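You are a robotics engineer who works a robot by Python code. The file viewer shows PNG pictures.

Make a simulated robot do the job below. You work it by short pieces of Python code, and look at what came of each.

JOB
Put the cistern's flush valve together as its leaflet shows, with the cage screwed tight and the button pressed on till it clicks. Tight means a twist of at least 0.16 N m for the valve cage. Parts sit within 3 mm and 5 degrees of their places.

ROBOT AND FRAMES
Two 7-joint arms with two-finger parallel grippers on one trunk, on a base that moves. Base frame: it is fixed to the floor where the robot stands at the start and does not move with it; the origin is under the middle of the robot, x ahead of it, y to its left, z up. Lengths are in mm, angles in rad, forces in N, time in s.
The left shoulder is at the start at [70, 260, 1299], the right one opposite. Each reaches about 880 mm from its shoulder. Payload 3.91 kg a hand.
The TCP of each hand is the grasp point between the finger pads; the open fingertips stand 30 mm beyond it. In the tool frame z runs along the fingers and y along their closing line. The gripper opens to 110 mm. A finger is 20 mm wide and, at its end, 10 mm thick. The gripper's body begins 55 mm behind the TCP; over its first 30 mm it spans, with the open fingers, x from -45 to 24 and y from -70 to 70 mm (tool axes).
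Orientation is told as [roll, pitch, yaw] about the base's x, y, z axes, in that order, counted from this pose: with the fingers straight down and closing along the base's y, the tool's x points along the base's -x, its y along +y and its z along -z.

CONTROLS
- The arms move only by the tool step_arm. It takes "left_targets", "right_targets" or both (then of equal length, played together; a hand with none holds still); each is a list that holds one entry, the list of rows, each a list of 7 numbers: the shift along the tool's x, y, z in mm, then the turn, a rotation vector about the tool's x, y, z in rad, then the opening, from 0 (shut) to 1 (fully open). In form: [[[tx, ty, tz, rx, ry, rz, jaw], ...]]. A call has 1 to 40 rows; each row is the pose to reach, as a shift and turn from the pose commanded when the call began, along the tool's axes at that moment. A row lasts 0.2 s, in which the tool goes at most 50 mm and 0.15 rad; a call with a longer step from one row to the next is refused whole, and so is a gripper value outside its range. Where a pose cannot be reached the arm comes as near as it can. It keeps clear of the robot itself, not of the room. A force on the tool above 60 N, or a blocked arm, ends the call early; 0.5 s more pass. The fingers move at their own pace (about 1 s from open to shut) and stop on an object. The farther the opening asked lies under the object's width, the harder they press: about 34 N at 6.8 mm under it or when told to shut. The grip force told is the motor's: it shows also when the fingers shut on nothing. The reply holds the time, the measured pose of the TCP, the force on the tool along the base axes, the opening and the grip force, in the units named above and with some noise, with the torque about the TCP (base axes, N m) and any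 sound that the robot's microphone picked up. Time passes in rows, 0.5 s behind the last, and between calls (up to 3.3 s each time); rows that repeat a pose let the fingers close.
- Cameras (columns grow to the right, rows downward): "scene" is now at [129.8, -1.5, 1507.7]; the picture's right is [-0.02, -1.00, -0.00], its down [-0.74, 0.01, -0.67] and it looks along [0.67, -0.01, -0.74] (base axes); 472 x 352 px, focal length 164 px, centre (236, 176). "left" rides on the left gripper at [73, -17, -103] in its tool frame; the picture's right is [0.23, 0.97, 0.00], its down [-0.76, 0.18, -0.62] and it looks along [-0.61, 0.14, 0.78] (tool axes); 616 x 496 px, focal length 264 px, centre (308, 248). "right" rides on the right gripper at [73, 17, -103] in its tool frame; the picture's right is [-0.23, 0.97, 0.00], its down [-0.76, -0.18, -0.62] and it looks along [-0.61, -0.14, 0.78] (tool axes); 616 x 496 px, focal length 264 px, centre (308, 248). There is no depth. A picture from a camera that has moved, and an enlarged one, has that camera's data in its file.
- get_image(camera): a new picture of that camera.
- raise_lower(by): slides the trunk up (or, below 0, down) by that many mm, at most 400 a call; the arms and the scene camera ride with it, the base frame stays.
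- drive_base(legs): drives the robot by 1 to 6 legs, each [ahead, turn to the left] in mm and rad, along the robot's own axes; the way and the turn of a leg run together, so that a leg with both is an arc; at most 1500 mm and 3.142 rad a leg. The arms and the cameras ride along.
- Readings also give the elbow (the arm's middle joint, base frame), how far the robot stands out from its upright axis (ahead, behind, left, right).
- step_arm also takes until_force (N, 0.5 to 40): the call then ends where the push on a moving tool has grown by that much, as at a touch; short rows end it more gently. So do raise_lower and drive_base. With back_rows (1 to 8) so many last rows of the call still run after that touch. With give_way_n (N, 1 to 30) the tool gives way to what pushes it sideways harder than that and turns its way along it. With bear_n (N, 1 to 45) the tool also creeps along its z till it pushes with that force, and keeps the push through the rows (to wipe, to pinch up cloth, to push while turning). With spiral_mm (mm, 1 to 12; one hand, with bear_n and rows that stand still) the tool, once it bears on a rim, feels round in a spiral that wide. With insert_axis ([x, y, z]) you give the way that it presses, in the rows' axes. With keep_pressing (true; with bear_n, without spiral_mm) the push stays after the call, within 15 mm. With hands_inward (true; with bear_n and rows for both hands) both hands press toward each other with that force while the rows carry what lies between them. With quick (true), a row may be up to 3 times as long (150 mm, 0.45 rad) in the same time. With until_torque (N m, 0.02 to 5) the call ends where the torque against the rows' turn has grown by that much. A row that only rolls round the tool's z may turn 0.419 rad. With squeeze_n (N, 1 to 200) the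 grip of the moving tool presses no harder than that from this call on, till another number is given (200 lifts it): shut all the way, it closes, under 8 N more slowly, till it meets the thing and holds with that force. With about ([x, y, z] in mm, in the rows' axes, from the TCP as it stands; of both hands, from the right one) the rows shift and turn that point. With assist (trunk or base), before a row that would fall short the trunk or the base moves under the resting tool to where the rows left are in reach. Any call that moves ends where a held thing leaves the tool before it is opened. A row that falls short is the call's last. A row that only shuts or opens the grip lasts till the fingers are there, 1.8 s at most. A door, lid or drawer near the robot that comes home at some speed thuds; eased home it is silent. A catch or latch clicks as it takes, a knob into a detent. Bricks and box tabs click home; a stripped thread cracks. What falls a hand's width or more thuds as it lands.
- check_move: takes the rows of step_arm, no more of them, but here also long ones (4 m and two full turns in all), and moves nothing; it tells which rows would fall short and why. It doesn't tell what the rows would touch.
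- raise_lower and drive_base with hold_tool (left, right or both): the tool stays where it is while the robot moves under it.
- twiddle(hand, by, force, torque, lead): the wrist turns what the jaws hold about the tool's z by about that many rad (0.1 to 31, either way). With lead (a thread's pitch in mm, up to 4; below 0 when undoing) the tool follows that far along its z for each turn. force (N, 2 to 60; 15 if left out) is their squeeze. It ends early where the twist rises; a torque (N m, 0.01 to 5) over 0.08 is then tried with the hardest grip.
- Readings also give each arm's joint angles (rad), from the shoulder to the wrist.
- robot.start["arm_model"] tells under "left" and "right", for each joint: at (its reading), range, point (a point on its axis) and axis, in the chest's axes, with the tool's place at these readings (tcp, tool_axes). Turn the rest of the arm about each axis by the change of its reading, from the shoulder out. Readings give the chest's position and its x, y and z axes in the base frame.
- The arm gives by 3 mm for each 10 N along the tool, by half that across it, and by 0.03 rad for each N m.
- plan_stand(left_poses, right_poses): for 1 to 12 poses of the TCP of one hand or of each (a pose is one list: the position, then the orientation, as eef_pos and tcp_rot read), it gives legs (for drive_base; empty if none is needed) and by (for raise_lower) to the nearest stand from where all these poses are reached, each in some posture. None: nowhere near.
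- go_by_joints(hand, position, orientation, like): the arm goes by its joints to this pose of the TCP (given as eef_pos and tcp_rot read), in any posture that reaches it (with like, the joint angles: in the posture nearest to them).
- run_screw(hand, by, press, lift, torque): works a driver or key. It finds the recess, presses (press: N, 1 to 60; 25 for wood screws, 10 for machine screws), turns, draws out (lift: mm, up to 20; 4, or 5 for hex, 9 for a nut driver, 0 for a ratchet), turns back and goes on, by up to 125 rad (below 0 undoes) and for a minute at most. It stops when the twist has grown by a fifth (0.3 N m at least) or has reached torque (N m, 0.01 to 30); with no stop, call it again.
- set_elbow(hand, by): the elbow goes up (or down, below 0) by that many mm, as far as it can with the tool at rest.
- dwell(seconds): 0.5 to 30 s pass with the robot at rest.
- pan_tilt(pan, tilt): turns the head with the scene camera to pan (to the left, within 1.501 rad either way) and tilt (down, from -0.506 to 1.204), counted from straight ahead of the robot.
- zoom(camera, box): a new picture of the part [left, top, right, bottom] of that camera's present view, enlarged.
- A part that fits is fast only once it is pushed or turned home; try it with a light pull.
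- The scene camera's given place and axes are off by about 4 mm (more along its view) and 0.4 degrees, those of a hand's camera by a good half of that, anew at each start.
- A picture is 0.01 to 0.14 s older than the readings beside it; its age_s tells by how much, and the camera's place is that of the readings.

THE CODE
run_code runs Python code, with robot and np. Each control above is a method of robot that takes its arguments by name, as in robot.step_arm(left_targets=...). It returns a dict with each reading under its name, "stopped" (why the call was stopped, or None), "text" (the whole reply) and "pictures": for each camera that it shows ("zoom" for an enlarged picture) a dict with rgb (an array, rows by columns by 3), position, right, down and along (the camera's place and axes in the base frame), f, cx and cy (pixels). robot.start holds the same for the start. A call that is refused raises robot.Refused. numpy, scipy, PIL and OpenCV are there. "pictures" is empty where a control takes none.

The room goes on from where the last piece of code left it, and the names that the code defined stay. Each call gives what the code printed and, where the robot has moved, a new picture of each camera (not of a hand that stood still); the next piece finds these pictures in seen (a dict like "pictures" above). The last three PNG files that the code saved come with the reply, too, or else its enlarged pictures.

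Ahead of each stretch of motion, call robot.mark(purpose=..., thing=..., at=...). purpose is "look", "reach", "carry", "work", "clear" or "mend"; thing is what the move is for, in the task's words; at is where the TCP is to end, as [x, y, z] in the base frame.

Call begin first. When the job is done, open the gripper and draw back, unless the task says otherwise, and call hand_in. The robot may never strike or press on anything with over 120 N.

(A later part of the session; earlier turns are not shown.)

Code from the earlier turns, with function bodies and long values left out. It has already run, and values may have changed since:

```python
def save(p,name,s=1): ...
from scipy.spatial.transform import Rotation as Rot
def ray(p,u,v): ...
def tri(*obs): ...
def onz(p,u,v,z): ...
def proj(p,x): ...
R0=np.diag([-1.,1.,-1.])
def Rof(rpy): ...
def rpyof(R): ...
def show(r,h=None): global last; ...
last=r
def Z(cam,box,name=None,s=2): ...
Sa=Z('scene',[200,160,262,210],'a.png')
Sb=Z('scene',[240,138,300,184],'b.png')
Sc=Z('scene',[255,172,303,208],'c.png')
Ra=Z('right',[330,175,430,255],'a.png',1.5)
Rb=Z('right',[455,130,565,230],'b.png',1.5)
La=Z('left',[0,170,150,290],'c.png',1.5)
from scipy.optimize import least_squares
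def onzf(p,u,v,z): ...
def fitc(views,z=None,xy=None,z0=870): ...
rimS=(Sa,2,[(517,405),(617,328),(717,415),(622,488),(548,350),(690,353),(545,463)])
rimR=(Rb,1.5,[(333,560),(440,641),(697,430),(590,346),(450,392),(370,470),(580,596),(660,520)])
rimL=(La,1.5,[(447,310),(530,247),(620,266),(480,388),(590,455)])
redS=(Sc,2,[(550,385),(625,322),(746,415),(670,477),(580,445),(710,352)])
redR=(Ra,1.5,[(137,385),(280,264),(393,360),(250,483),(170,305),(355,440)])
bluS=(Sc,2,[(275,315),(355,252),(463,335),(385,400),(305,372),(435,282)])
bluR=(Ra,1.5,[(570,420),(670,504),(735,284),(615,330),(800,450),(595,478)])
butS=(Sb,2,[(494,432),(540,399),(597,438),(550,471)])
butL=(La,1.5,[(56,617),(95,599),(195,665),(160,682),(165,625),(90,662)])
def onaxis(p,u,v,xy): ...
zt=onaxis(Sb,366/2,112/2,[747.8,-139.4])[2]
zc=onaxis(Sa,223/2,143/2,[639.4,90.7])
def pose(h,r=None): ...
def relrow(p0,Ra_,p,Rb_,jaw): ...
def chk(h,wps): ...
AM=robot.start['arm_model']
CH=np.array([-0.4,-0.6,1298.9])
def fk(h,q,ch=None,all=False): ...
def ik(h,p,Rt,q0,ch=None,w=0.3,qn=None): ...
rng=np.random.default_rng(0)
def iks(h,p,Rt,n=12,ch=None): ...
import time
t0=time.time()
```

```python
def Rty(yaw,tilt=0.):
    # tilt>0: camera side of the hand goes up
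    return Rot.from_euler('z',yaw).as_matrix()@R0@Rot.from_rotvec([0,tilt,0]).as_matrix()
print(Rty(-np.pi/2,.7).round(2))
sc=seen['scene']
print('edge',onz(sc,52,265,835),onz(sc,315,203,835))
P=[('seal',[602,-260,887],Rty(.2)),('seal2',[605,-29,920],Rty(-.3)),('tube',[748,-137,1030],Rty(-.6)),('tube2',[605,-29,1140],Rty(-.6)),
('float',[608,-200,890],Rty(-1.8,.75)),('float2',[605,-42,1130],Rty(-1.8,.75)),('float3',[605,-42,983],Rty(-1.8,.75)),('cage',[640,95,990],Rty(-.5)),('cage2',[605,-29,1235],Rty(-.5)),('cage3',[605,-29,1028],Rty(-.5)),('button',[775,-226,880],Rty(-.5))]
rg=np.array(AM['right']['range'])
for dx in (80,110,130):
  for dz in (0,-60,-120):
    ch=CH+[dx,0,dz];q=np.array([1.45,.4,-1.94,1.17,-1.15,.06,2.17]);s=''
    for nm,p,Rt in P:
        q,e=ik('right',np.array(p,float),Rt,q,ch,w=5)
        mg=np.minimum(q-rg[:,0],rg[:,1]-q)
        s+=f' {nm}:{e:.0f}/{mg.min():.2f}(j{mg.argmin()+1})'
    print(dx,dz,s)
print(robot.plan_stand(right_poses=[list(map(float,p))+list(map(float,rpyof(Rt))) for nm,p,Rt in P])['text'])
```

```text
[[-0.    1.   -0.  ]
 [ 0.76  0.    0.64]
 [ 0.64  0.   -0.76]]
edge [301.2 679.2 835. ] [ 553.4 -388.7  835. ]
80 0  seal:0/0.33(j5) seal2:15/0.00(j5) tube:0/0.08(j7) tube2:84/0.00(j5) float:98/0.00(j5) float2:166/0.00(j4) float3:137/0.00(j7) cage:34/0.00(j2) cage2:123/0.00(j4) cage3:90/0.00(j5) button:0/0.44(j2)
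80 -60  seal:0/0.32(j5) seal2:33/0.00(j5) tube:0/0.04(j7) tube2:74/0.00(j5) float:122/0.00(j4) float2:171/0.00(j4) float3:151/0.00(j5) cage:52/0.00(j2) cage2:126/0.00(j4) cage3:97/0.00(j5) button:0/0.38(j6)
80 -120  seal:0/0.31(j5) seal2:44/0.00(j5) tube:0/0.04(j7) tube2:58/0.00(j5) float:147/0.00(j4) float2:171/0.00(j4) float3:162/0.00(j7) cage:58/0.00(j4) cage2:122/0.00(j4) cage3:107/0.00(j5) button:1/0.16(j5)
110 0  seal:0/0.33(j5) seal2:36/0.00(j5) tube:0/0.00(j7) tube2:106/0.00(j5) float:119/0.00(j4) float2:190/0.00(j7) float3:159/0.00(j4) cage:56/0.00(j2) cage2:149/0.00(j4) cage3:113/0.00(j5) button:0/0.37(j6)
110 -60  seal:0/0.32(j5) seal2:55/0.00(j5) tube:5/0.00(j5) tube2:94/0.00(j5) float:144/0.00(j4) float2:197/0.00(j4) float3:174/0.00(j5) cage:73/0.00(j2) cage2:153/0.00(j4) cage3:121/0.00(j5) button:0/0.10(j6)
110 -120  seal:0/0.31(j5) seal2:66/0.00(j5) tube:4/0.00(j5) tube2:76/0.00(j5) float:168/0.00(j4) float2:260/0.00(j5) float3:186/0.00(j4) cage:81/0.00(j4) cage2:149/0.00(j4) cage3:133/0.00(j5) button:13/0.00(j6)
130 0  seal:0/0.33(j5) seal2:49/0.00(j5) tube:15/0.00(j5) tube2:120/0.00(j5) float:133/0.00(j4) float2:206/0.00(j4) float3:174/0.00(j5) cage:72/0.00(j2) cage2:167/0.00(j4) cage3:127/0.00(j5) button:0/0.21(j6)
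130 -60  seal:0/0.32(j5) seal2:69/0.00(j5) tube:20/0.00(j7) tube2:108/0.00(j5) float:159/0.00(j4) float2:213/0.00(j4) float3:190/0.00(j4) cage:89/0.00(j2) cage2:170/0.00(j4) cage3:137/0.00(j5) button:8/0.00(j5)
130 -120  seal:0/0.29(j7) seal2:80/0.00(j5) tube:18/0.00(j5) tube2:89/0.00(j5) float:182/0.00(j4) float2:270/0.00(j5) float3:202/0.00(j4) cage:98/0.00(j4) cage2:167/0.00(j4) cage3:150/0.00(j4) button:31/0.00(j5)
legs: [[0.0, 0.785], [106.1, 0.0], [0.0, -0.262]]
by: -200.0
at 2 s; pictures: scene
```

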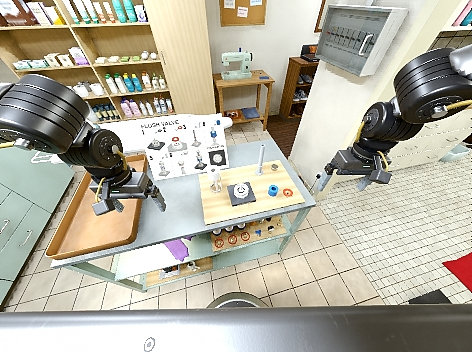

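```python
def fkb(h,Q):
    m=AM[h];N=len(Q);Rm=np.tile(np.eye(3),(N,1,1));t=np.zeros((N,3));pts=[];ax=[]
    for i in range(7):
        a=np.array(m['axis'][i]);a=a/np.linalg.norm(a);c=np.array(m['point'][i])
        pts.append(Rm@c+t);ax.append(Rm@a)
        K=np.array([[0,-a[2],a[1]],[a[2],0,-a[0]],[-a[1],a[0],0]]);th=(Q[:,i]-m['at'][i])[:,None,None]
        Ri=np.eye(3)+np.sin(th)*K+(1-np.cos(th))*(K@K)
        t=t+np.einsum('nij,nj->ni',Rm,c-Ri@c);Rm=Rm@Ri
    p=Rm@np.array(m['tcp'])+t;Rt=Rm@np.array(m['tool_axes']).T
    pts=np.stack(pts,1);ax=np.stack(ax,1)
    J=np.concatenate([np.cross(ax,p[:,None]-pts)/300,ax],2).transpose(0,2,1)
    return p,Rt,J,pts
def ikall(h,p,Rt,st=(0,0,0,0),N=150,Q=None):
    Rb_=Rot.from_euler('z',st[3]).as_matrix()
    p=Rb_.T@(np.array(p,float)-CH-np.array(st[:3]));Rt=Rb_.T@Rt
    rg=np.array(AM[h]['range'])
    Q=rng.uniform(rg[:,0],rg[:,1],(N,7)) if Q is None else np.array(Q,float)
    for it in range(70):
        pp,RR,J,pts=fkb(h,Q)
        e=np.concatenate([(p-pp)/300,Rot.from_matrix(Rt@RR.transpose(0,2,1)).as_rotvec()],1)
        Jp=J.transpose(0,2,1)@np.linalg.inv(J@J.transpose(0,2,1)+(1e-2 if it<20 else 1e-4)*np.eye(6))
        g=np.exp(-(Q-rg[:,0])/.15)-np.exp(-(rg[:,1]-Q)/.15);g=g/(np.abs(g).sum(1,keepdims=True)+.02)*(0.12 if it<60 else 0)
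        dq=np.einsum('nij,nj->ni',Jp,e)+g-np.einsum('nij,nj->ni',Jp@J,g)
        dq/=np.maximum(1,np.abs(dq).max(1,keepdims=True)/.5)
        Q=np.clip(Q+dq,rg[:,0],rg[:,1])
    ok=np.linalg.norm(e,axis=1)<2e-3;Q=Q[ok];el=pts[ok,3]
    mg=np.minimum(Q-rg[:,0],rg[:,1]-Q).min(1);out=[]
    for i in np.argsort(-mg):
        if not any(np.abs(Q[i]-o[0]).max()<.9 for o in out): out.append((Q[i].round(2),round(float(mg[i]),2),(Rb_@el[i]+CH+st[:3]).round()))
    return out
for st in [(80,0,0,0),(60,10,0,.22)]:
    print(st)
    for nm,p,Rt in P:
        print(nm)
        for o in ikall('right',p,Rt,st)[:3]: print('    ',*o)
```

```text
(80, 0, 0, 0)
seal
     [ 1.53  0.53 -2.07  1.61 -1.05 -0.05  2.45] 0.42 [ 489. -428. 1271.]
seal2
     [ 1.71 -0.1  -2.31  1.44 -0.83  0.23 -2.84] 0.16 [ 523. -201. 1331.]
tube
     [ 1.67 -0.01 -2.    0.7  -1.36  0.39  2.89] 0.1 [ 527. -230. 1324.]
     [ 1.84 -0.04 -2.51  0.99 -0.84  0.71 -2.94] 0.06 [ 520. -228. 1376.]
     [ 1.77 -0.39  2.33  0.86  1.14  0.58 -1.49] 0.01 [ 505. -137. 1349.]
tube2
     [ 2.13 -0.02 -2.13  1.58 -1.    0.55 -2.51] 0.39 [ 478. -228. 1486.]
float
     [ 1.19  0.82 -1.73  1.64 -0.52  0.14 -2.18] 0.82 [ 407. -517. 1190.]
     [ 1.56 -0.11  2.47  1.51  1.38 -0.23 -1.27] 0.09 [ 527. -239. 1269.]
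float2
     [ 1.7   0.57 -1.68  1.94 -0.75  0.05 -1.49] 0.57 [ 482. -439. 1340.]
float3
     [ 1.29  0.55 -1.57  1.81 -0.73 -0.13 -1.83] 0.71 [ 474. -434. 1204.]
cage
cage2
     [ 2.34 -0.04 -2.19  1.52 -0.96  0.8  -2.64] 0.36 [ 432. -219. 1550.]
cage3
     [ 1.89 -0.03 -2.15  1.56 -0.99  0.33 -2.62] 0.37 [ 513. -225. 1402.]
button
     [ 0.99  0.03 -0.03  0.53 -0.65 -1.51  1.15] 0.43 [ 483. -270. 1118.]
     [ 0.91 -0.07 -0.06  0.69  0.26 -1.6   0.33] 0.33 [ 467. -234. 1092.]
(60, 10, 0, 0.22)
seal
     [ 1.52  0.87 -2.06  1.76 -1.06 -0.13  2.46] 0.41 [ 502. -436. 1271.]
     [ 1.43 -0.32  1.91  1.74  1.21 -0.19 -2.95] 0.05 [ 519.  -59. 1238.]
seal2
     [ 1.7   0.24 -2.26  1.64 -0.9   0.08 -2.81] 0.2 [ 563. -213. 1328.]
tube
     [ 1.84 -0.25  2.28  1.21  1.05  0.46 -1.74] 0.15 [ 524.  -79. 1379.]
     [ 1.9   0.33 -2.45  1.25 -0.92  0.52 -2.94] 0.06 [ 551. -254. 1394.]
tube2
     [ 2.16  0.29 -2.17  1.79 -1.05  0.46 -2.44] 0.4 [ 513. -241. 1489.]
float
     [ 0.92  1.13 -1.43  1.75 -0.55  0.12 -2.24] 0.77 [ 406. -517. 1188.]
     [ 1.57  0.2   2.5   1.64  1.39 -0.19 -1.45] 0.06 [ 563. -239. 1273.]
float2
     [ 1.63  0.9  -1.55  2.1  -0.86 -0.   -1.47] 0.42 [ 497. -444. 1315.]
     [-0.97  2.41  0.71  2.11 -0.25  0.04 -1.38] 0.16 [ 487. -406. 1445.]
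     [ 2.21 -0.24  2.51  2.07  1.34 -0.07 -1.13] 0.06 [ 476.  -91. 1500.]
float3
     [ 1.12  0.87 -1.36  1.95 -0.79 -0.18 -1.84] 0.56 [ 482. -438. 1189.]
     [ 1.81 -0.23  2.51  1.91  1.36 -0.33 -1.23] 0.06 [ 529.  -83. 1365.]
cage
     [ 1.77 -0.06 -2.19  1.25 -1.02  0.38 -2.64] 0.34 [ 538. -102. 1355.]
cage2
     [ 2.36  0.25 -2.21  1.72 -1.06  0.7  -2.6 ] 0.35 [ 468. -238. 1551.]
cage3
     [ 1.9   0.29 -2.16  1.77 -1.03  0.22 -2.55] 0.41 [ 550. -234. 1403.]
button
     [ 1.45  0.02  2.16  0.71  1.07  0.34 -1.7 ] 0.39 [ 556. -180. 1237.]
     [ 0.87  0.24  0.28  0.71 -1.07 -1.64  1.44] 0.36 [ 498. -258. 1087.]
     [ 0.86  0.11 -0.03  0.77  0.99 -1.68 -0.34] 0.33 [ 492. -203. 1078.]
at 2 s; pictures: none, as the robot has not moved
```

```python
Y=np.pi+.23
P=[('seal0',[600,-260,980],Rty(Y)),('seal',[602,-260,887],Rty(Y)),('seal2',[605,-29,920],Rty(Y)),('tube',[748,-137,1030],Rty(Y)),('tube2',[605,-29,1140],Rty(Y)),
('float',[595,-190,890],Rty(Y+.3,.75)),('float2',[595,-32,1130],Rty(Y+.5,.75)),('float3',[595,-32,983],Rty(Y+.5,.75)),('cage',[640,95,990],Rty(Y)),('cage2',[605,-29,1235],Rty(Y)),('cage3',[605,-29,1028],Rty(Y)),('button',[775,-226,880],Rty(Y))]
for st in [(85,10,0,.23)]:
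    print(st)
    for nm,p,Rt in P:
        print(nm)
        for o in ikall('right',p,Rt,st)[:3]: print('    ',*o)
    for nm,p,Rt in [('plate',[590,45,880],Rty(np.pi/2+.23,.9)),('plate',[560,15,890],Rty(np.pi/2+.6,.6))]:
        print(nm)
        for o in ikall('left',p,Rt,st)[:3]: print('    ',*o)
```

```text
(85, 10, 0, 0.23)
seal0
     [ 1.83  0.93 -2.18  2.03 -1.15 -0.03 -0.53] 0.32 [ 513. -454. 1344.]
     [ 1.89 -0.22  2.29  2.04  0.86  0.01 -0.14] 0.18 [ 550.  -88. 1399.]
     [-1.05  2.41  0.44  2.05 -0.74  0.03 -0.46] 0.1 [ 527. -403. 1418.]
seal
     [ 1.52  0.91 -2.07  1.86 -1.05 -0.18 -0.66] 0.41 [ 522. -445. 1272.]
     [ 1.64 -0.22  2.29  1.88  0.88 -0.13 -0.02] 0.18 [ 564.  -85. 1305.]
seal2
     [ 1.63  0.31 -2.12  1.73 -1.04 -0.02 -0.17] 0.43 [ 591. -230. 1306.]
tube
     [ 1.85  0.45 -2.2   1.36 -1.12  0.35 -0.67] 0.34 [ 578. -289. 1377.]
     [ 1.9  -0.29  2.32  1.39  0.98  0.42  0.47] 0.11 [ 539.  -61. 1397.]
tube2
     [ 2.17  0.32 -2.14  1.9  -1.05  0.43 -0.04] 0.42 [ 537. -247. 1494.]
float
     [-0.05  0.74 -0.18  2.15 -0.82 -0.84 -1.94] 0.37 [ 284. -469. 1015.]
     [ 0.51  1.13 -1.21  2.16 -0.2  -0.8  -1.77] 0.35 [ 386. -527. 1142.]
     [ 1.21  1.1  -2.17  2.16  0.16 -0.8  -1.67] 0.35 [ 458. -504. 1213.]
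float2
     [ 2.09  0.59 -2.14  2.43 -0.81 -0.61 -0.41] 0.09 [ 540. -346. 1448.]
     [-1.05  2.55  1.    2.43 -0.8  -0.61 -0.41] 0.02 [ 540. -346. 1449.]
float3
     [ 0.18  0.03 -0.42  2.26  0.99 -1.73  2.16] 0.26 [ 306. -204.  932.]
     [ 1.15  0.75 -1.47  2.26 -0.97 -0.91 -0.98] 0.26 [ 531. -395. 1180.]
cage
     [ 1.76 -0.01 -2.12  1.37 -1.06  0.29 -0.17] 0.39 [ 569. -113. 1354.]
cage2
     [ 2.38  0.29 -2.16  1.83 -1.07  0.67 -0.1 ] 0.4 [ 492. -249. 1555.]
cage3
     [ 1.9   0.32 -2.14  1.87 -1.05  0.17 -0.06] 0.42 [ 577. -238. 1404.]
button
     [ 1.47  0.52 -2.08  0.98 -1.05  0.23 -1.03] 0.42 [ 579. -312. 1251.]
     [ 1.5  -0.07  2.15  0.99  1.03  0.24  0.56] 0.33 [ 579. -142. 1254.]
     [ 0.65  0.16  0.06  1.16  0.33 -1.84  2.68] 0.17 [ 471. -230. 1021.]
plate
     [ 1.05  0.26 -1.59  1.41 -0.55  0.04 -2.22] 0.66 [ 393.  418. 1113.]
plate
     [ 1.06  0.13 -1.52  1.62 -0.87 -0.57 -1.67] 0.53 [ 411.  371. 1114.]
at 2 s; pictures: none, as the robot has not moved
```

```python
tg=[451,-381,1000];Rt=Rty(np.pi)
sol=ikall('right',tg,Rt)
for o in sol: print(*o)
qA=[o[0] for o in sol if o[0][0]>0 and o[0][2]<0][0]
q0=np.array(last['right_joint angles'])
for s in np.linspace(0,1,11):
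    p,RR,pts=fk('right',q0+(qA-q0)*s,all=True);print(p.round(),RR[:,2].round(2),pts[3].round())
```

```text
[ 1.89  0.92 -2.19  2.01 -1.16  0.02 -0.54] 0.31 [ 312. -546. 1360.]
[ 1.95 -0.22  2.29  2.03  0.85  0.08 -0.13] 0.18 [ 425. -202. 1417.]
[-1.01  2.42  0.46  2.03 -0.76  0.09 -0.46] 0.14 [ 332. -501. 1431.]
[ 422. -311. 1145.] [-0.  0. -1.] [ 281. -459. 1544.]
[ 419. -412. 1173.] [ 0.12 -0.02 -0.99] [ 201. -514. 1549.]
[ 391. -486. 1172.] [ 0.19  0.01 -0.98] [ 129. -562. 1523.]
[ 362. -526. 1141.] [ 0.23  0.08 -0.97] [  78. -599. 1472.]
[ 346. -528. 1092.] [ 0.24  0.19 -0.95] [  55. -624. 1407.]
[ 347. -500. 1041.] [ 0.22  0.3  -0.93] [  63. -638. 1343.]
[ 362. -453. 1002.] [ 0.17  0.39 -0.9 ] [ 100. -639. 1293.]
[ 382. -403.  979.] [ 0.09  0.42 -0.9 ] [ 155. -629. 1266.]
[ 402. -368.  970.] [ 0.02  0.37 -0.93] [ 217. -609. 1269.]
[ 424. -358.  976.] [-0.02  0.23 -0.97] [ 273. -581. 1302.]
[ 452. -381. 1002.] [ 0.01  0.   -1.  ] [ 312. -546. 1360.]
at 2 s; pictures: none, as the robot has not moved
```

```python
robot.mark(purpose='reach',thing='red seal ring',at=[600,-260,1000])
r=robot.go_by_joints(hand='right',position=tg,orientation=[0,0,3.1415],like=list(map(float,qA)));show(r,'right')
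if r['stopped'] is None:
    r=robot.drive_base(legs=[[75,0.23]]);print(r['text']);last=r
```

```text
t 7.1 stopped: None
right [('eef_pos', [451.4, -380.5, 1001.4]), ('tcp_rot', [0.0, -0.002, -3.14]), ('wrist_force', [-0.3, 0.3, -0.2]), ('wrist_torque', [0.03, 0.03, -0.03]), ('opening', 110.1), ('grasp_force', 0.1), ('joint angles', [1.883, 0.922, -2.183, 2.007, -1.168, 0.023, -0.541]), ('elbow', [312.7, -544.7, 1359.0])]
t: 8.9
left_eef_pos: [375.5, 352.6, 1129.7]
left_tcp_rot: [0.0, 0.002, 0.23]
left_wrist_force: [0.6, 0.1, 0.9]
left_wrist_torque: [0.01, -0.01, 0.0]
left_opening: 110.3
left_grasp_force: 0.1
left_joint angles: [1.969, 0.777, -1.674, 2.471, -1.457, 0.314, -3.012]
left_elbow: [292.5, 575.9, 1406.1]
right_eef_pos: [599.3, -259.7, 998.4]
right_tcp_rot: [0.001, -0.001, -2.911]
right_wrist_force: [-1.0, 0.5, -0.1]
right_wrist_torque: [0.04, -0.01, -0.03]
right_opening: 110.1
right_grasp_force: 0.0
right_joint angles: [1.881, 0.923, -2.183, 2.009, -1.168, 0.021, -0.539]
right_elbow: [505.8, -451.6, 1355.8]
trunk travel left (down, up): [-809.0, 131.0]
robot x, y, heading: [77.4, 11.2, 0.227]
stands out: [551.0, 284.0, 572.0, 628.0]
chest position: [74.4, 7.7, 1299.7]
chest axes: [[0.9738, 0.2274, 0.0007], [-0.2274, 0.9738, 0.0003], [-0.0006, -0.0005, 1.0]]
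head pan, tilt: [-0.016, 0.838]
at 9 s; pictures: scene, right, left
```

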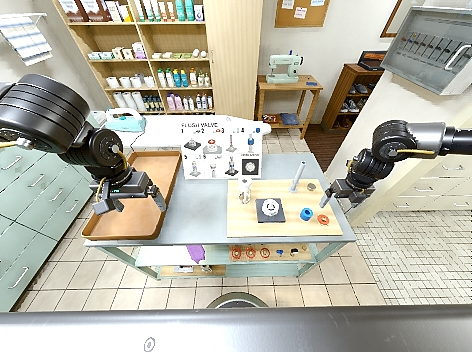

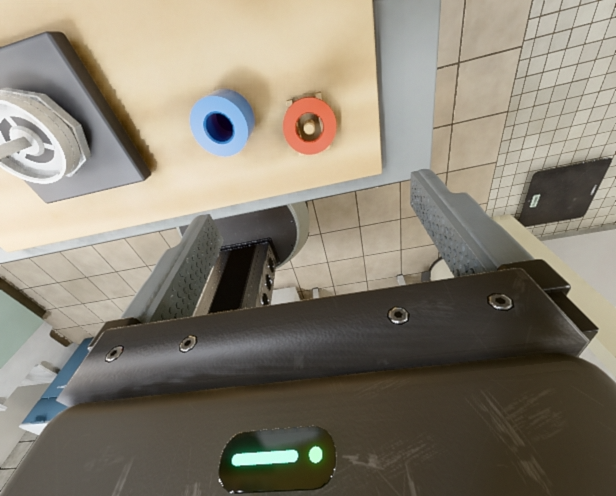

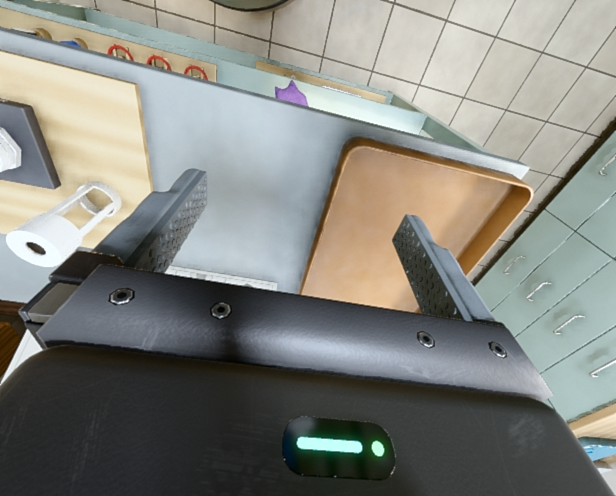

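```python
Rc=Z('right',[180,60,350,190],'a.png',1.5)
Rd=Z('right',[0,75,130,195],'b.png',1.5)
Sd=Z('scene',[250,175,335,235],'c.png',2)
print(proj(Rc,[601.6,-262.7,859.7])*1.5,proj(Rc,[608.5,-190,882.8])*1.5)
for p in (Rc,Rd,Sd): print({a:b for a,b in p.items() if a!='rgb'})
```

```text
[703.01018698 466.09889609] [214.47004539 466.36376178]
{'position': array([ 675. , -261.4, 1102.6]), 'right': array([ 7.e-04, -1.e+00,  2.e-04]), 'down': array([-7.812e-01, -4.000e-04,  6.243e-01]), 'along': array([-6.243e-01, -5.000e-04, -7.812e-01]), 'f': 956.7, 'cx': 463.8, 'cy': 693.7, 'age_s': 0.036}
{'position': array([ 675. , -261.4, 1102.6]), 'right': array([ 7.e-04, -1.e+00,  2.e-04]), 'down': array([-7.812e-01, -4.000e-04,  6.243e-01]), 'along': array([-6.243e-01, -5.000e-04, -7.812e-01]), 'f': 1091.3, 'cx': 1273.1, 'cy': 715.1, 'age_s': 0.036}
{'position': array([ 200.3,   36. , 1507.3]), 'right': array([ 2.115e-01, -9.774e-01, -3.000e-04]), 'down': array([-0.7261, -0.1569, -0.6694]), 'along': array([ 0.6542,  0.1418, -0.7429]), 'f': 907.7, 'cx': -77.7, 'cy': 15.0, 'age_s': 0.024}
at 9 s; pictures: a.png, b.png, c.png
```

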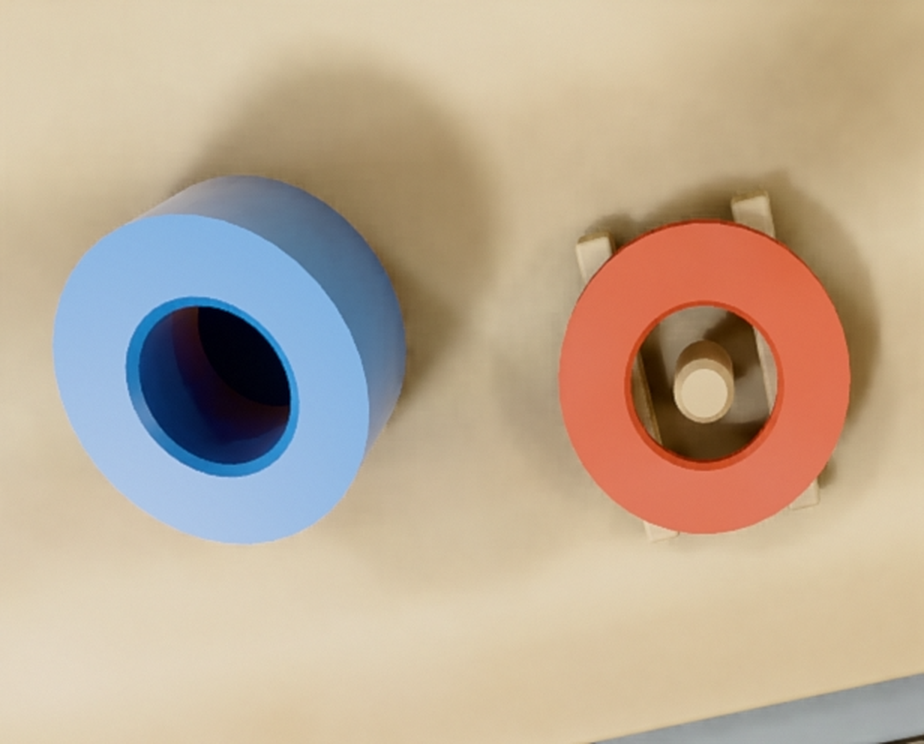

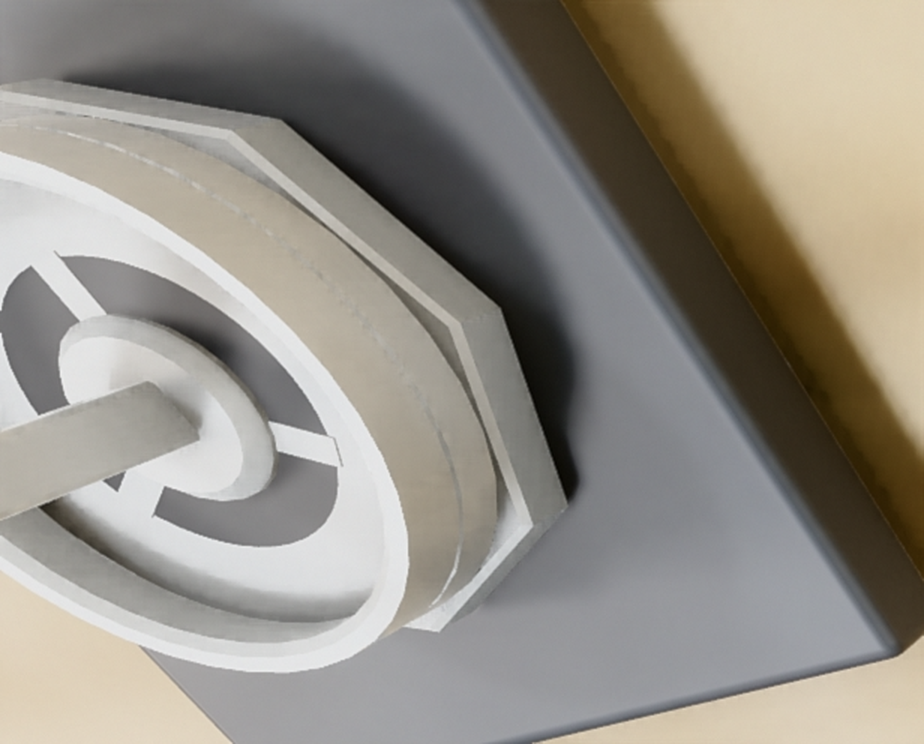

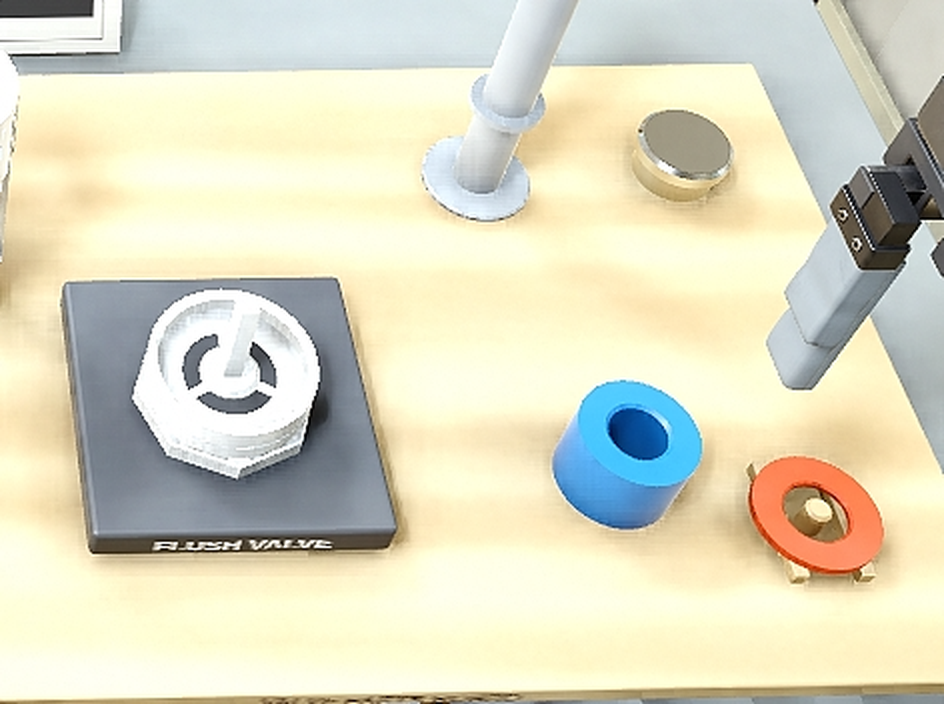

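```python
Fa=Z('right',[150,195,250,275],'a.png',1.5)
Fb=Z('right',[390,155,490,235],'b.png',1.5)
Fs=Z('scene',[305,175,375,225],'c.png',2)
rF=last
```

```text
at 9 s; pictures: a.png, b.png, c.png
```

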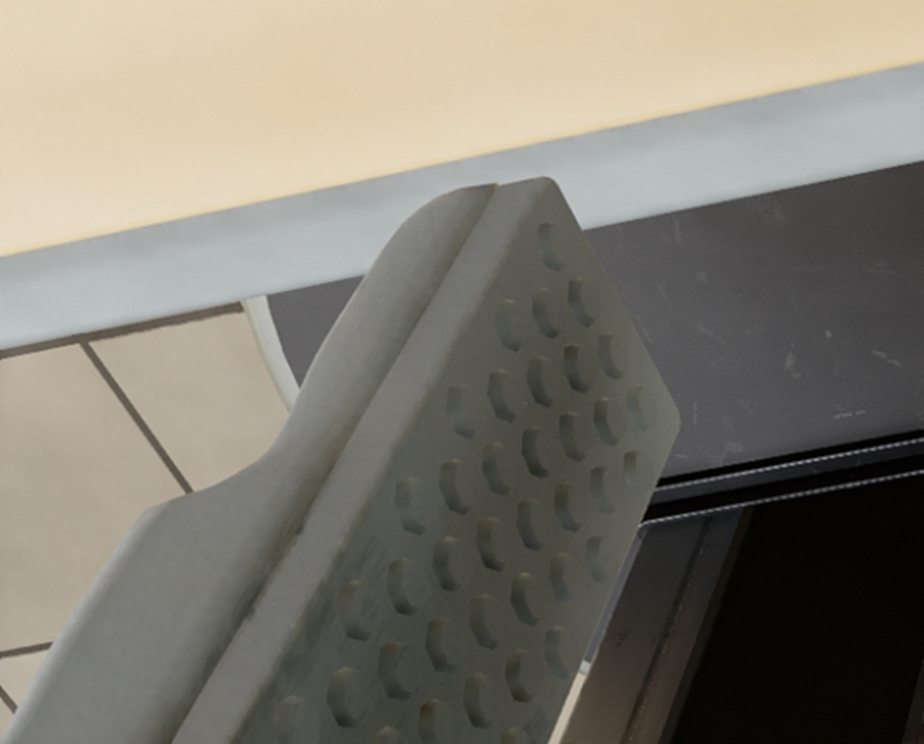

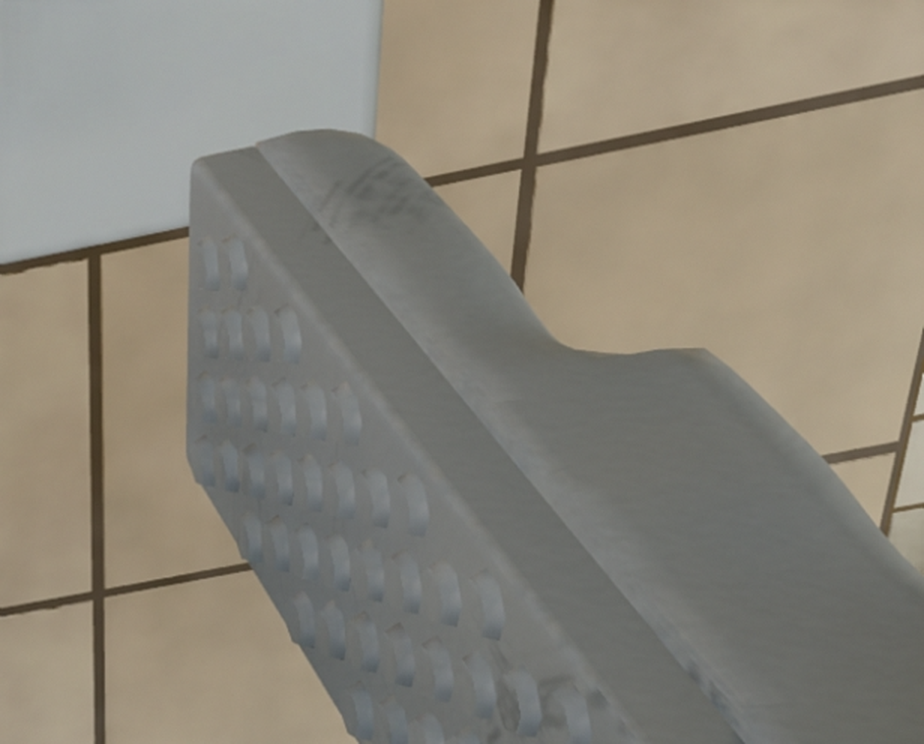

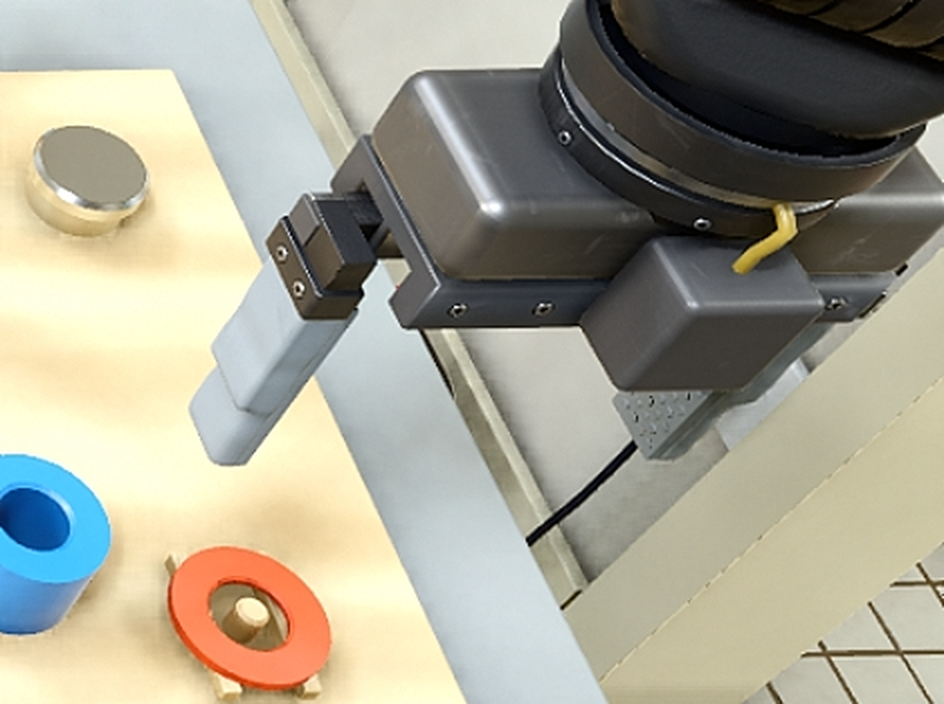

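```python
OBS=[]  # (kind,name,pic,cam,stand,scale,pts)
def ob(kind,name,pic,cam,stand,s,pts): OBS.append((kind,name,pic,cam,stand,np.array(pts,float).reshape(-1,2)/s))
pF,RF=pose('right',rF)
FIX={}
for nm,t in dict(f1=(10,-55,30),f2=(-10,-55,30),f3=(10,55,30),f4=(-10,55,30)).items(): FIX[nm]=pF+RF@np.array(t,float)
for nm,pic,uv in [('f1',Fa,(551,175)),('f2',Fa,(682,420)),('f3',Fb,(191,160)),('f4',Fb,(186,461))]:
    ob('fix',nm,pic,'right',1,1.5,uv);print(nm,proj(pic,FIX[nm])*1.5,uv)
for nm,uv in [('f3',(611,397)),('f4',(647,461)),('f2',(246,464))]:
    ob('fix',nm,Fs,'scene',1,2,uv);print(nm,proj(Fs,FIX[nm])*2,uv)
def oc(name,v,cam,st): ob('c',name,v[0],cam,st,v[1],v[2])
oc('rim',rimS,'scene',0);oc('rim',rimR,'right',0);oc('rim',rimL,'left',0)
oc('rim',(Rd,1.5,[(0,152),(100,188),(200,251),(300,345),(380,455),(409,555),(375,642),(275,673),(150,648),(50,598)]),'right',1)
oc('rim',(Sd,2,[(146,352),(225,289),(320,368),(170,305),(290,311)]),'scene',1)
oc('red',redS,'scene',0);oc('red',redR,'right',0)
oc('red',(Rc,1.5,[(559,380),(705,223),(850,378),(705,534),(600,272),(808,270),(602,490),(808,490)]),'right',1)
oc('red',(Sd,2,[(750,495),(800,457),(884,527),(835,570)]),'scene',1)
oc('blue',bluS,'scene',0);oc('blue',bluR,'right',0)
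oc('blue',(Rc,1.5,[(53,350),(180,214),(370,405),(245,544)]),'right',1)
oc('blue',(Sd,2,[(578,420),(628,380),(703,445),(652,487)]),'scene',1)
oc('bluebot',(Sc,2,[(257,410),(290,458),(360,482),(420,458)]),'scene',0);oc('bluebot',(Ra,1.5,[(526,310),(570,232),(675,188),(735,204)]),'right',0)
oc('bluebot',(Rc,1.5,[(245,176),(320,198),(380,260),(405,335)]),'right',1)
for nm,l in dict(pin=[(Sa,'scene',0,2,(618,329)),(Rb,'right',0,1.5,(640,600)),(La,'left',0,1.5,(495,453))],
  peg=[(Sc,'scene',0,2,(649,392)),(Ra,'right',0,1.5,(267,385)),(Rc,'right',1,1.5,(704,394)),(Sd,'scene',1,2,(818,510))],
  pfr=[(Sa,'scene',0,2,(828,562)),(Rb,'right',0,1.5,(113,318)),(La,'left',0,1.5,(325,98)),(Rd,'right',1,1.5,(893,652)),(Sd,'scene',1,2,(396,533))],
  pfl=[(Sa,'scene',0,2,(490,636)),(Rb,'right',0,1.5,(755,66)),(La,'left',0,1.5,(792,98)),(Sd,'scene',1,2,(91,538))]).items():
    for pic,cam,st,s,uv in l: ob('p',nm,pic,cam,st,s,uv)
def corr(pic,c,so=None):
    B=np.array([pic['right'],pic['down'],pic['along']],float).T
    U,_,V=np.linalg.svd(B);B=U@V
    pos=np.array(pic['position'],float)+B@c[:3];B=B@Rot.from_rotvec(c[3:]).as_matrix()
    if so is not None:
        Rz=Rot.from_euler('z',so[2]).as_matrix();pos=Rz@pos+[so[0],so[1],0];B=Rz@B
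    return dict(pic,position=pos,right=B[:,0],down=B[:,1],along=B[:,2])
CAL={c:np.zeros(6) for c in('scene','right','left')};SO=np.zeros(3);EST={}
def BA(sso=3.):
    global SO
    names=[]
    for k,n,pic,cam,st,pts in OBS:
        if k!='fix' and n not in names:
            names.append(n)
            if n not in EST:
                c=np.mean([onzf(pic,*uv,870) for uv in pts],0);EST[n]=np.r_[c,20] if k=='c' else c
    x0=np.concatenate([CAL['scene'],CAL['right'],CAL['left'],SO]+[EST[n] for n in names])
    sig=np.r_[4,4,6,[.007]*3,[2.3]*3,[.004]*3,[2.3]*3,[.004]*3,sso,sso,sso*.001]
    def un(x):
        cal=dict(scene=x[:6],right=x[6:12],left=x[12:18]);i=21;e={}
        for n in names: e[n]=x[i:i+len(EST[n])];i+=len(EST[n])
        return cal,x[18:21],e
    def res(x,v=False):
        cal,so,e=un(x);out=[x[:21]/sig]
        for k,n,pic,cam,st,pts in OBS:
            p=corr(pic,cal[cam],so if st==0 else None);s=.6 if cam!='right' else .35
            if k=='c':
                rr=np.array([np.hypot(*(onzf(p,*uv,e[n][2])[:2]-e[n][:2]))-e[n][3] for uv in pts])
            else:
                X=FIX[n] if k=='fix' else e[n]
                rr=(proj(p,X)-pts[0])*((X-p['position'])@p['along'])/p['f']
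            if v and np.abs(rr).max()>.8: print('  res',n,cam,st,rr.round(1))
            out.append(rr/s)
        return np.concatenate(out)
    o=least_squares(res,x0,x_scale='jac',loss='soft_l1',f_scale=2);res(o.x,True)
    cal,SO,e=un(o.x);CAL.update(cal);EST.update(e)
    sd=np.sqrt(np.diag(np.linalg.inv(o.jac.T@o.jac)));_,_,es=un(sd)
    for c in CAL: print(c,CAL[c][:3].round(1),np.degrees(CAL[c][3:]).round(2))
    print('SO',SO.round(4))
    for n in names: print(n,EST[n].round(1),es[n].round(1))
BA()
```

```text
f1 [547.2868822  135.87872896] (551, 175)
f2 [680.98636479 385.62001913] (682, 420)
f3 [116.85622297 120.1280053 ] (191, 160)
f4 [120.18245039 427.12782744] (186, 461)
f3 [576.30403416 412.70633021] (611, 397)
f4 [610.48643025 474.44696049] (647, 461)
f2 [217.38173708 480.80403292] (246, 464)
  res f2 scene 1 [1.1 0.5]
  res rim scene 0 [0.2 0.7 0.6 0.4 0.2 1.2 0.4]
  res rim left 0 [-0.4  0.   1.3  1.4  1.1]
  res rim right 1 [-0.3  0.  -0.2 -0.6 -0.1  0.1  0.2 -0.1 -0.5 -1. ]
  res rim scene 1 [0.7 0.2 0.4 0.4 1.4]
  res pin scene 0 [-0.2  1. ]
  res pfr scene 1 [-0.6 -1. ]
  res pfl right 0 [-0.2 -0.8]
  res pfl scene 1 [ 0.4 -1.1]
scene [-6.3  4.5  4.4] [ 0.01 -0.01  0.11]
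right [-2.2 -2.3  4.6] [ 0.25  0.17 -0.34]
left [-3.3 -1.1  1.9] [0.37 0.04 0.09]
SO [ 4.4880e-01  1.7868e+00 -9.0000e-04]
rim [605.7 -26.4 880.2  33.5] [0.6 0.6 0.7 0.1]
red [ 610.  -260.9  839.9   24.5] [0.2 0.2 1.  0.1]
blue [ 615.6 -186.2  865.5   23.4] [0.3 0.3 0.8 0.1]
bluebot [ 615.7 -186.2  830.1   23.4] [0.3 0.3 1.4 0.3]
pin [606.3 -25.9 919.1] [0.8 0.7 0.8]
peg [ 610.  -260.8  842.8] [0.3 0.3 1. ]
pfr [562.2 -96.1 849.5] [0.5 0.5 0.9]
pfl [535.8  18.  849.3] [0.8 0.8 0.9]
at 9 s; pictures: none, as the robot has not moved
```

```python
from scipy.spatial.transform import Slerp
from scipy.ndimage import gaussian_filter1d
JAW={'left':1.,'right':1.}
def mkrows(h,wps,R1=None,jaw=None,v=38,w=.12,blend=12,rs=(0,1),nmin=2):
    p0,Rr=pose(h);R1=Rr if R1 is None else R1
    jaw=JAW[h] if jaw is None else jaw
    W=np.array([p0]+[np.array(x,float) for x in wps]);s=np.r_[0,np.cumsum(np.linalg.norm(np.diff(W,axis=0),axis=1)+1e-9)];L=s[-1]
    u=np.linspace(0,L,400);D=np.stack([np.interp(u,s,W[:,i]) for i in range(3)],1)
    if len(wps)>1 and blend:
        E=np.concatenate([2*D[0]-D[:0:-1],D,2*D[-1]-D[-2::-1]]);D=gaussian_filter1d(E,blend/(L/399),axis=0)[399:799]
    rv=Rot.from_matrix(Rr.T@R1).as_rotvec()
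    n=nmin
    while True:
        t=np.arange(1,n+1)/n;f=.75*(t*t*(3-2*t))+.25*t
        g=np.clip((f-rs[0])/(rs[1]-rs[0]),0,1)
        rows=np.array([np.r_[Rr.T@(np.array([np.interp(a*L,u,D[:,i]) for i in range(3)])-p0),rv*b,jaw] for a,b in zip(f,g)])
        d=np.diff(np.vstack([np.zeros(7),rows]),axis=0)
        if (np.linalg.norm(d[:,:3],axis=1).max()<=v and np.linalg.norm(d[:,3:6],axis=1).max()<=w) or n>=40: break
        n+=1
    return rows.tolist()
def go(h,wps,R1=None,jaw=None,v=38,w=.12,blend=12,rs=(0,1),hold=0,nmin=2,**kw):
    global last
    rows=mkrows(h,wps,R1,jaw,v,w,blend,rs,nmin);rows+=[rows[-1]]*hold
    JAW[h]=rows[-1][6]
    r=robot.step_arm(**{h+'_targets':[rows]},**kw);last=r;brief(r,h);return r
def brief(r,h='right'):
    o='left' if h=='right' else 'right'
    print(' | '.join(l for l in r['text'].split('\n') if not l.startswith((o+'_','trunk travel','robot x','stands out','chest','head pan',h+'_elbow'))),'| stopped:',r['stopped'])
Y=np.pi+.23
robot.mark(purpose='reach',thing='red seal ring',at=[610,-261,865])
r=go('right',[[610,-260.9,905]],Rty(Y),jaw=62/110,v=22)
Re=Z('right',[170,100,400,285],'a.png',1.5)
```

```text
t: 10.6 | right_eef_pos: [611.1, -262.7, 905.3] | right_tcp_rot: [0.001, -0.003, -2.911] | right_wrist_force: [0.1, -0.3, 0.2] | right_wrist_torque: [0.04, 0.01, 0.0] | right_opening: 62.0 | right_grasp_force: 0.0 | right_joint angles: [1.609, 0.885, -2.142, 1.827, -1.042, -0.105, -0.663] | right joints allow a turn about the tool's z of: [3.665, -2.443] | stopped: None
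at 11 s; pictures: scene, right, a.png
```

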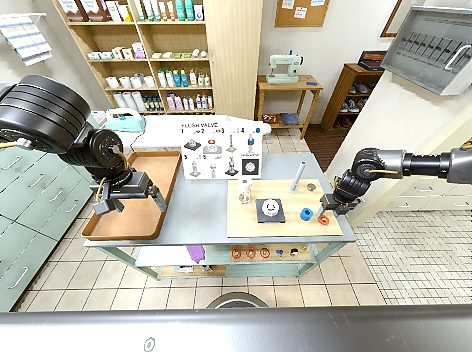

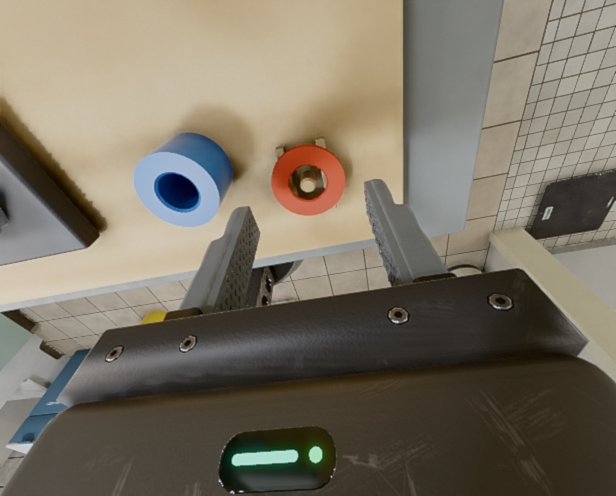

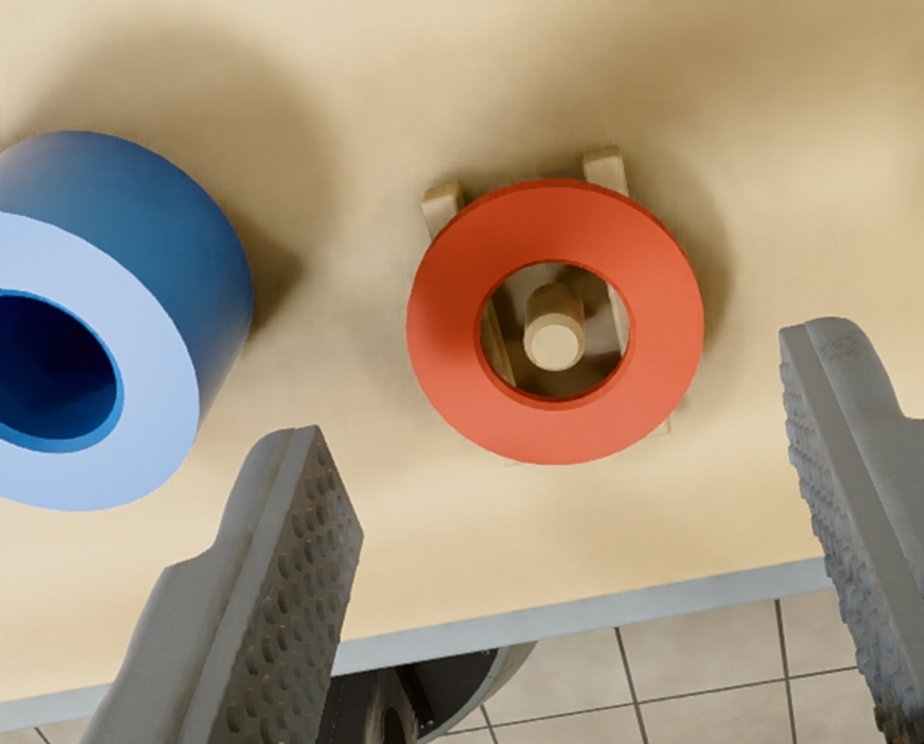

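```python
p1,R1_=pose('right')
for nm,t,uv in [('g1',(10,-31,30),(318,424)),('g2',(-10,-31,30),(364,535)),('g3',(10,31,30),(778,329))]:
    FIX[nm]=p1+R1_@np.array(t,float);ob('fix',nm,Re,'right',1,1.5,uv);print(proj(corr(Re,CAL['right']),FIX[nm])*1.5,uv)
oc('red',(Re,1.5,[(407,330),(555,189),(704,327),(555,465),(450,228),(660,228),(452,428),(660,424)]),'right',1)
oc('redbot',(Re,1.5,[(555,178),(500,188),(610,188)]),'right',1);OBS.pop()
ob('p','peg',Re,'right',1,1.5,(554,346))
oc('blue',(Re,1.5,[(0,212),(198,410),(85,511),(100,252),(160,305)]),'right',1)
oc('bluebot',(Re,1.5,[(75,130),(253,295),(180,168),(230,225)]),'right',1)
BA()
C=lambda p,c='right':corr(p,CAL[c])
print(fitc([(C(Re),1.5,[(407,330),(555,189),(704,327),(555,465)])],z=EST['red'][2]))
print(onz(C(Re),555/1.5,189/1.5,EST['red'][2]),[onz(C(Re),555/1.5,178/1.5,EST['red'][2]-d) for d in (3,4,5,6)])
```

```text
[330.84790035 417.23436225] (318, 424)
[378.39668537 535.14663887] (364, 535)
[791.48237625 322.03842037] (778, 329)
  res f3 right 1 [-1.1  0.1]
  res f4 right 1 [-1.   0.8]
  res f2 scene 1 [0.6 0.8]
  res rim scene 0 [0.1 0.8 0.7 0.5 0.1 1.3 0.4]
  res rim left 0 [-0.4  0.   1.4  1.5  1.2]
  res rim scene 1 [0.8 0.2 0.3 0.4 1.4]
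  res pin scene 0 [-0.3  1. ]
  res pfr scene 1 [-0.5 -1. ]
  res pfl right 0 [-0.2 -0.9]
  res pfl scene 1 [ 0.5 -1.1]
  res g1 right 1 [ 1.2 -0.5]
  res g2 right 1 [1.6 0.3]
  res g3 right 1 [ 1.1 -0.5]
scene [-6.3  6.7  6.1] [0.23 0.12 0.14]
right [-1.1 -3.3  4.3] [ 0.01 -0.03 -0.32]
left [-4.6 -0.9  1.9] [ 0.33 -0.    0.08]
SO [ 6.3660e-01  2.9838e+00 -2.0000e-03]
rim [606.4 -27.4 881.   33.4] [0.6 0.5 0.5 0.1]
red [ 610.  -261.2  841.4   24.3] [0.2 0.2 0.5 0.1]
blue [ 615.9 -186.8  866.7   23.4] [0.3 0.3 0.4 0.1]
bluebot [ 615.9 -186.9  831.7   23.4] [0.3 0.3 0.9 0.3]
pin [606.8 -26.7 919.8] [0.7 0.6 0.7]
peg [ 610.1 -261.   844.3] [0.3 0.3 0.6]
pfr [562.7 -96.8 850.5] [0.5 0.4 0.7]
pfl [536.9  17.  849.9] [0.8 0.6 0.8]
(array([ 609.8, -261.2,  841.4,   24. ]), 0.06)
[ 633.7 -261.   841.4] [array([ 634.4, -261. ,  838.4]), array([ 634.1, -261. ,  837.4]), array([ 633.8, -261. ,  836.4]), array([ 633.4, -261. ,  835.4])]
at 11 s; pictures: none, as the robot has not moved
```

```python
def Bm(pic):
    B=np.array([pic['right'],pic['down'],pic['along']],float).T;U,_,V=np.linalg.svd(B);return U@V
ps,Rs=pose('right',robot.start);pic=robot.start['pictures']['right']
for (pp,RR,pic) in [(ps,Rs,pic),(pF,RF,Fa),(p1,R1_,Re),(p1,R1_,last['pictures'].get('right',Re)),(p1,R1_,seen['right'])]:
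    print((RR.T@(pic['position']-pp)).round(2),(RR.T@Bm(pic)).T.round(4).tolist(),pic['position'])
q=Z('right',[170,100,400,285]);print(q['position'])
```

```text
[  73.37   17.35 -104.5 ] [[-0.2284, 0.9736, -0.0008], [-0.761, -0.1791, -0.6235], [-0.6072, -0.1418, 0.7818]] [ 350.3 -293.4 1248.8]
[  73.2    19.06 -104.25] [[-0.2279, 0.9737, 0.001], [-0.7612, -0.1775, -0.6237], [-0.6071, -0.1429, 0.7817]] [ 675.  -261.4 1102.6]
[  72.39   16.86 -102.5 ] [[-0.2279, 0.9737, 0.0013], [-0.7605, -0.1772, -0.6247], [-0.608, -0.1434, 0.7809]] [ 685.7 -262.4 1007.6]
[  72.39   16.86 -102.5 ] [[-0.2279, 0.9737, 0.0013], [-0.7605, -0.1772, -0.6247], [-0.608, -0.1434, 0.7809]] [ 685.7 -262.4 1007.6]
[  72.39   16.86 -102.5 ] [[-0.2279, 0.9737, 0.0013], [-0.7605, -0.1772, -0.6247], [-0.608, -0.1434, 0.7809]] [ 685.7 -262.4 1007.6]
[ 685.7 -262.4 1007.6]
at 11 s; pictures: 036_zoom.png
```

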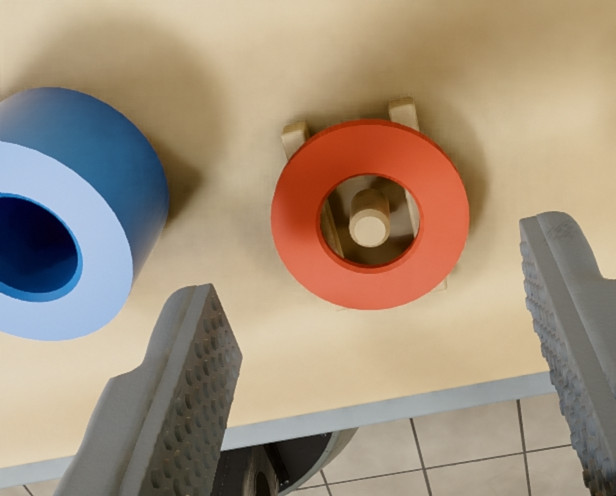

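```python
BC=Rot.from_matrix([Rs.T@Bm(robot.start['pictures']['right']),RF.T@Bm(Fa),R1_.T@Bm(Re)]).mean().as_matrix()
TC=np.array([73.,17.,-103.])
def tool(pic):
    RR=Bm(pic)@BC.T;return np.array(pic['position'])-RR@TC,RR
a,b=tool(Fa)
for nm,t in dict(f1=(10,-55,30),f2=(-10,-55,30),f3=(10,55,30),f4=(-10,55,30)).items(): FIX[nm]=a+b@np.array(t,float)
a,b=tool(Re)
for nm,t in dict(g1=(10,-31,30),g2=(-10,-31,30),g3=(10,31,30)).items(): FIX[nm]=a+b@np.array(t,float)
BA()
print(a,rpyof(b))
```

```text
res f2 scene 1 [1.  0.7]
  res rim scene 0 [0.3 0.9 0.8 0.7 0.3 1.3 0.6]
  res rim right 0 [-0.2 -0.5 -0.3  0.1  0.4 -0.6 -0.1 -0.8]
  res rim left 0 [-0.4  0.1  1.5  1.5  1.1]
  res rim scene 1 [1.2 0.2 0.2 0.7 1.2]
  res red scene 1 [ 0.8  0.4  0.5 -0.4]
  res pin scene 0 [-0.4  1.1]
  res pfr scene 0 [-0.9 -0.4]
  res pfr scene 1 [-0.6 -1.2]
  res pfl right 0 [-0.2 -1.3]
  res pfl scene 1 [ 0.8 -1.3]
scene [-2.4  3.8 -0. ] [ 0.1  -0.27  0.12]
right [ 0.1 -3.   3.5] [-0.01 -0.1  -0.29]
left [-3.  -0.4  1.4] [ 0.29 -0.01  0.06]
SO [ 0.3351  0.8866 -0.0011]
rim [606.6 -27.8 881.3  33.5] [0.5 0.5 0.5 0.1]
red [ 610.2 -262.2  842.2   24.3] [0.2 0.2 0.5 0.1]
blue [ 616.1 -187.7  867.3   23.4] [0.3 0.2 0.4 0.1]
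bluebot [ 616.1 -187.7  832.3   23.5] [0.3 0.3 0.9 0.3]
pin [607.1 -27.2 920.1] [0.7 0.5 0.7]
peg [ 610.2 -262.   845. ] [0.3 0.2 0.6]
pfr [562.9 -97.4 850.9] [0.5 0.4 0.6]
pfl [536.9  16.6 849.8] [0.8 0.6 0.8]
[ 610.3744513  -262.63498579  904.87217273] [ 2.31084505e-05 -3.72399951e-03 -2.91085841e+00]
at 11 s; pictures: none, as the robot has not moved
```

```python
def pose(h,r=None):
    if h=='right' and r is None:
        return tool(robot.get_image(camera='right')['pictures']['right'])
    r=r or last
    return np.array(r[h+'_eef_pos'],float),Rof(r[h+'_tcp_rot'])
def grip(h,j,n=1,**kw):
    global last
    JAW[h]=j
    r=robot.step_arm(**{h+'_targets':[[[0,0,0,0,0,0,float(j)]]*n]},**kw);last=r;brief(r,h);return r
r=go('right',[[610.1,-262.2,866.3]],v=14)
print(pose('right')[0])
if r['stopped'] is None and abs(r['right_wrist_force'][2])<3:
    r=grip('right',0,squeeze_n=12)
Rf=Z('right',[220,135,400,280],'a.png',1.5);print(tool(Rf)[0])
```

```text
t: 11.8 | right_eef_pos: [610.7, -260.7, 867.7] | right_tcp_rot: [0.001, -0.003, -2.911] | right_wrist_force: [-0.1, 0.5, 0.2] | right_wrist_torque: [-0.02, 0.01, -0.01] | right_opening: 62.0 | right_grasp_force: 0.0 | right_joint angles: [1.517, 0.857, -2.145, 1.754, -0.972, -0.138, -0.707] | right joints allow a turn about the tool's z of: [3.84, -2.269] | stopped: None
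[ 610.79165791 -261.05493039  866.38638081]
t: 13.6 | right_eef_pos: [610.6, -260.2, 867.8] | right_tcp_rot: [0.001, -0.003, -2.911] | right_wrist_force: [0.4, 0.8, -0.9] | right_mean force: [0.09, -0.16, 0.22] | right_wrist_torque: [0.03, 0.02, 0.04] | right_opening: 48.4 | right_grasp_force: 9.6 | right_joint angles: [1.517, 0.857, -2.143, 1.756, -0.972, -0.138, -0.705] | right joints allow a turn about the tool's z of: [3.84, -2.269] | stopped: None
[ 610.66274485 -260.54857639  866.50752145]
at 14 s; pictures: scene, right, a.png
```

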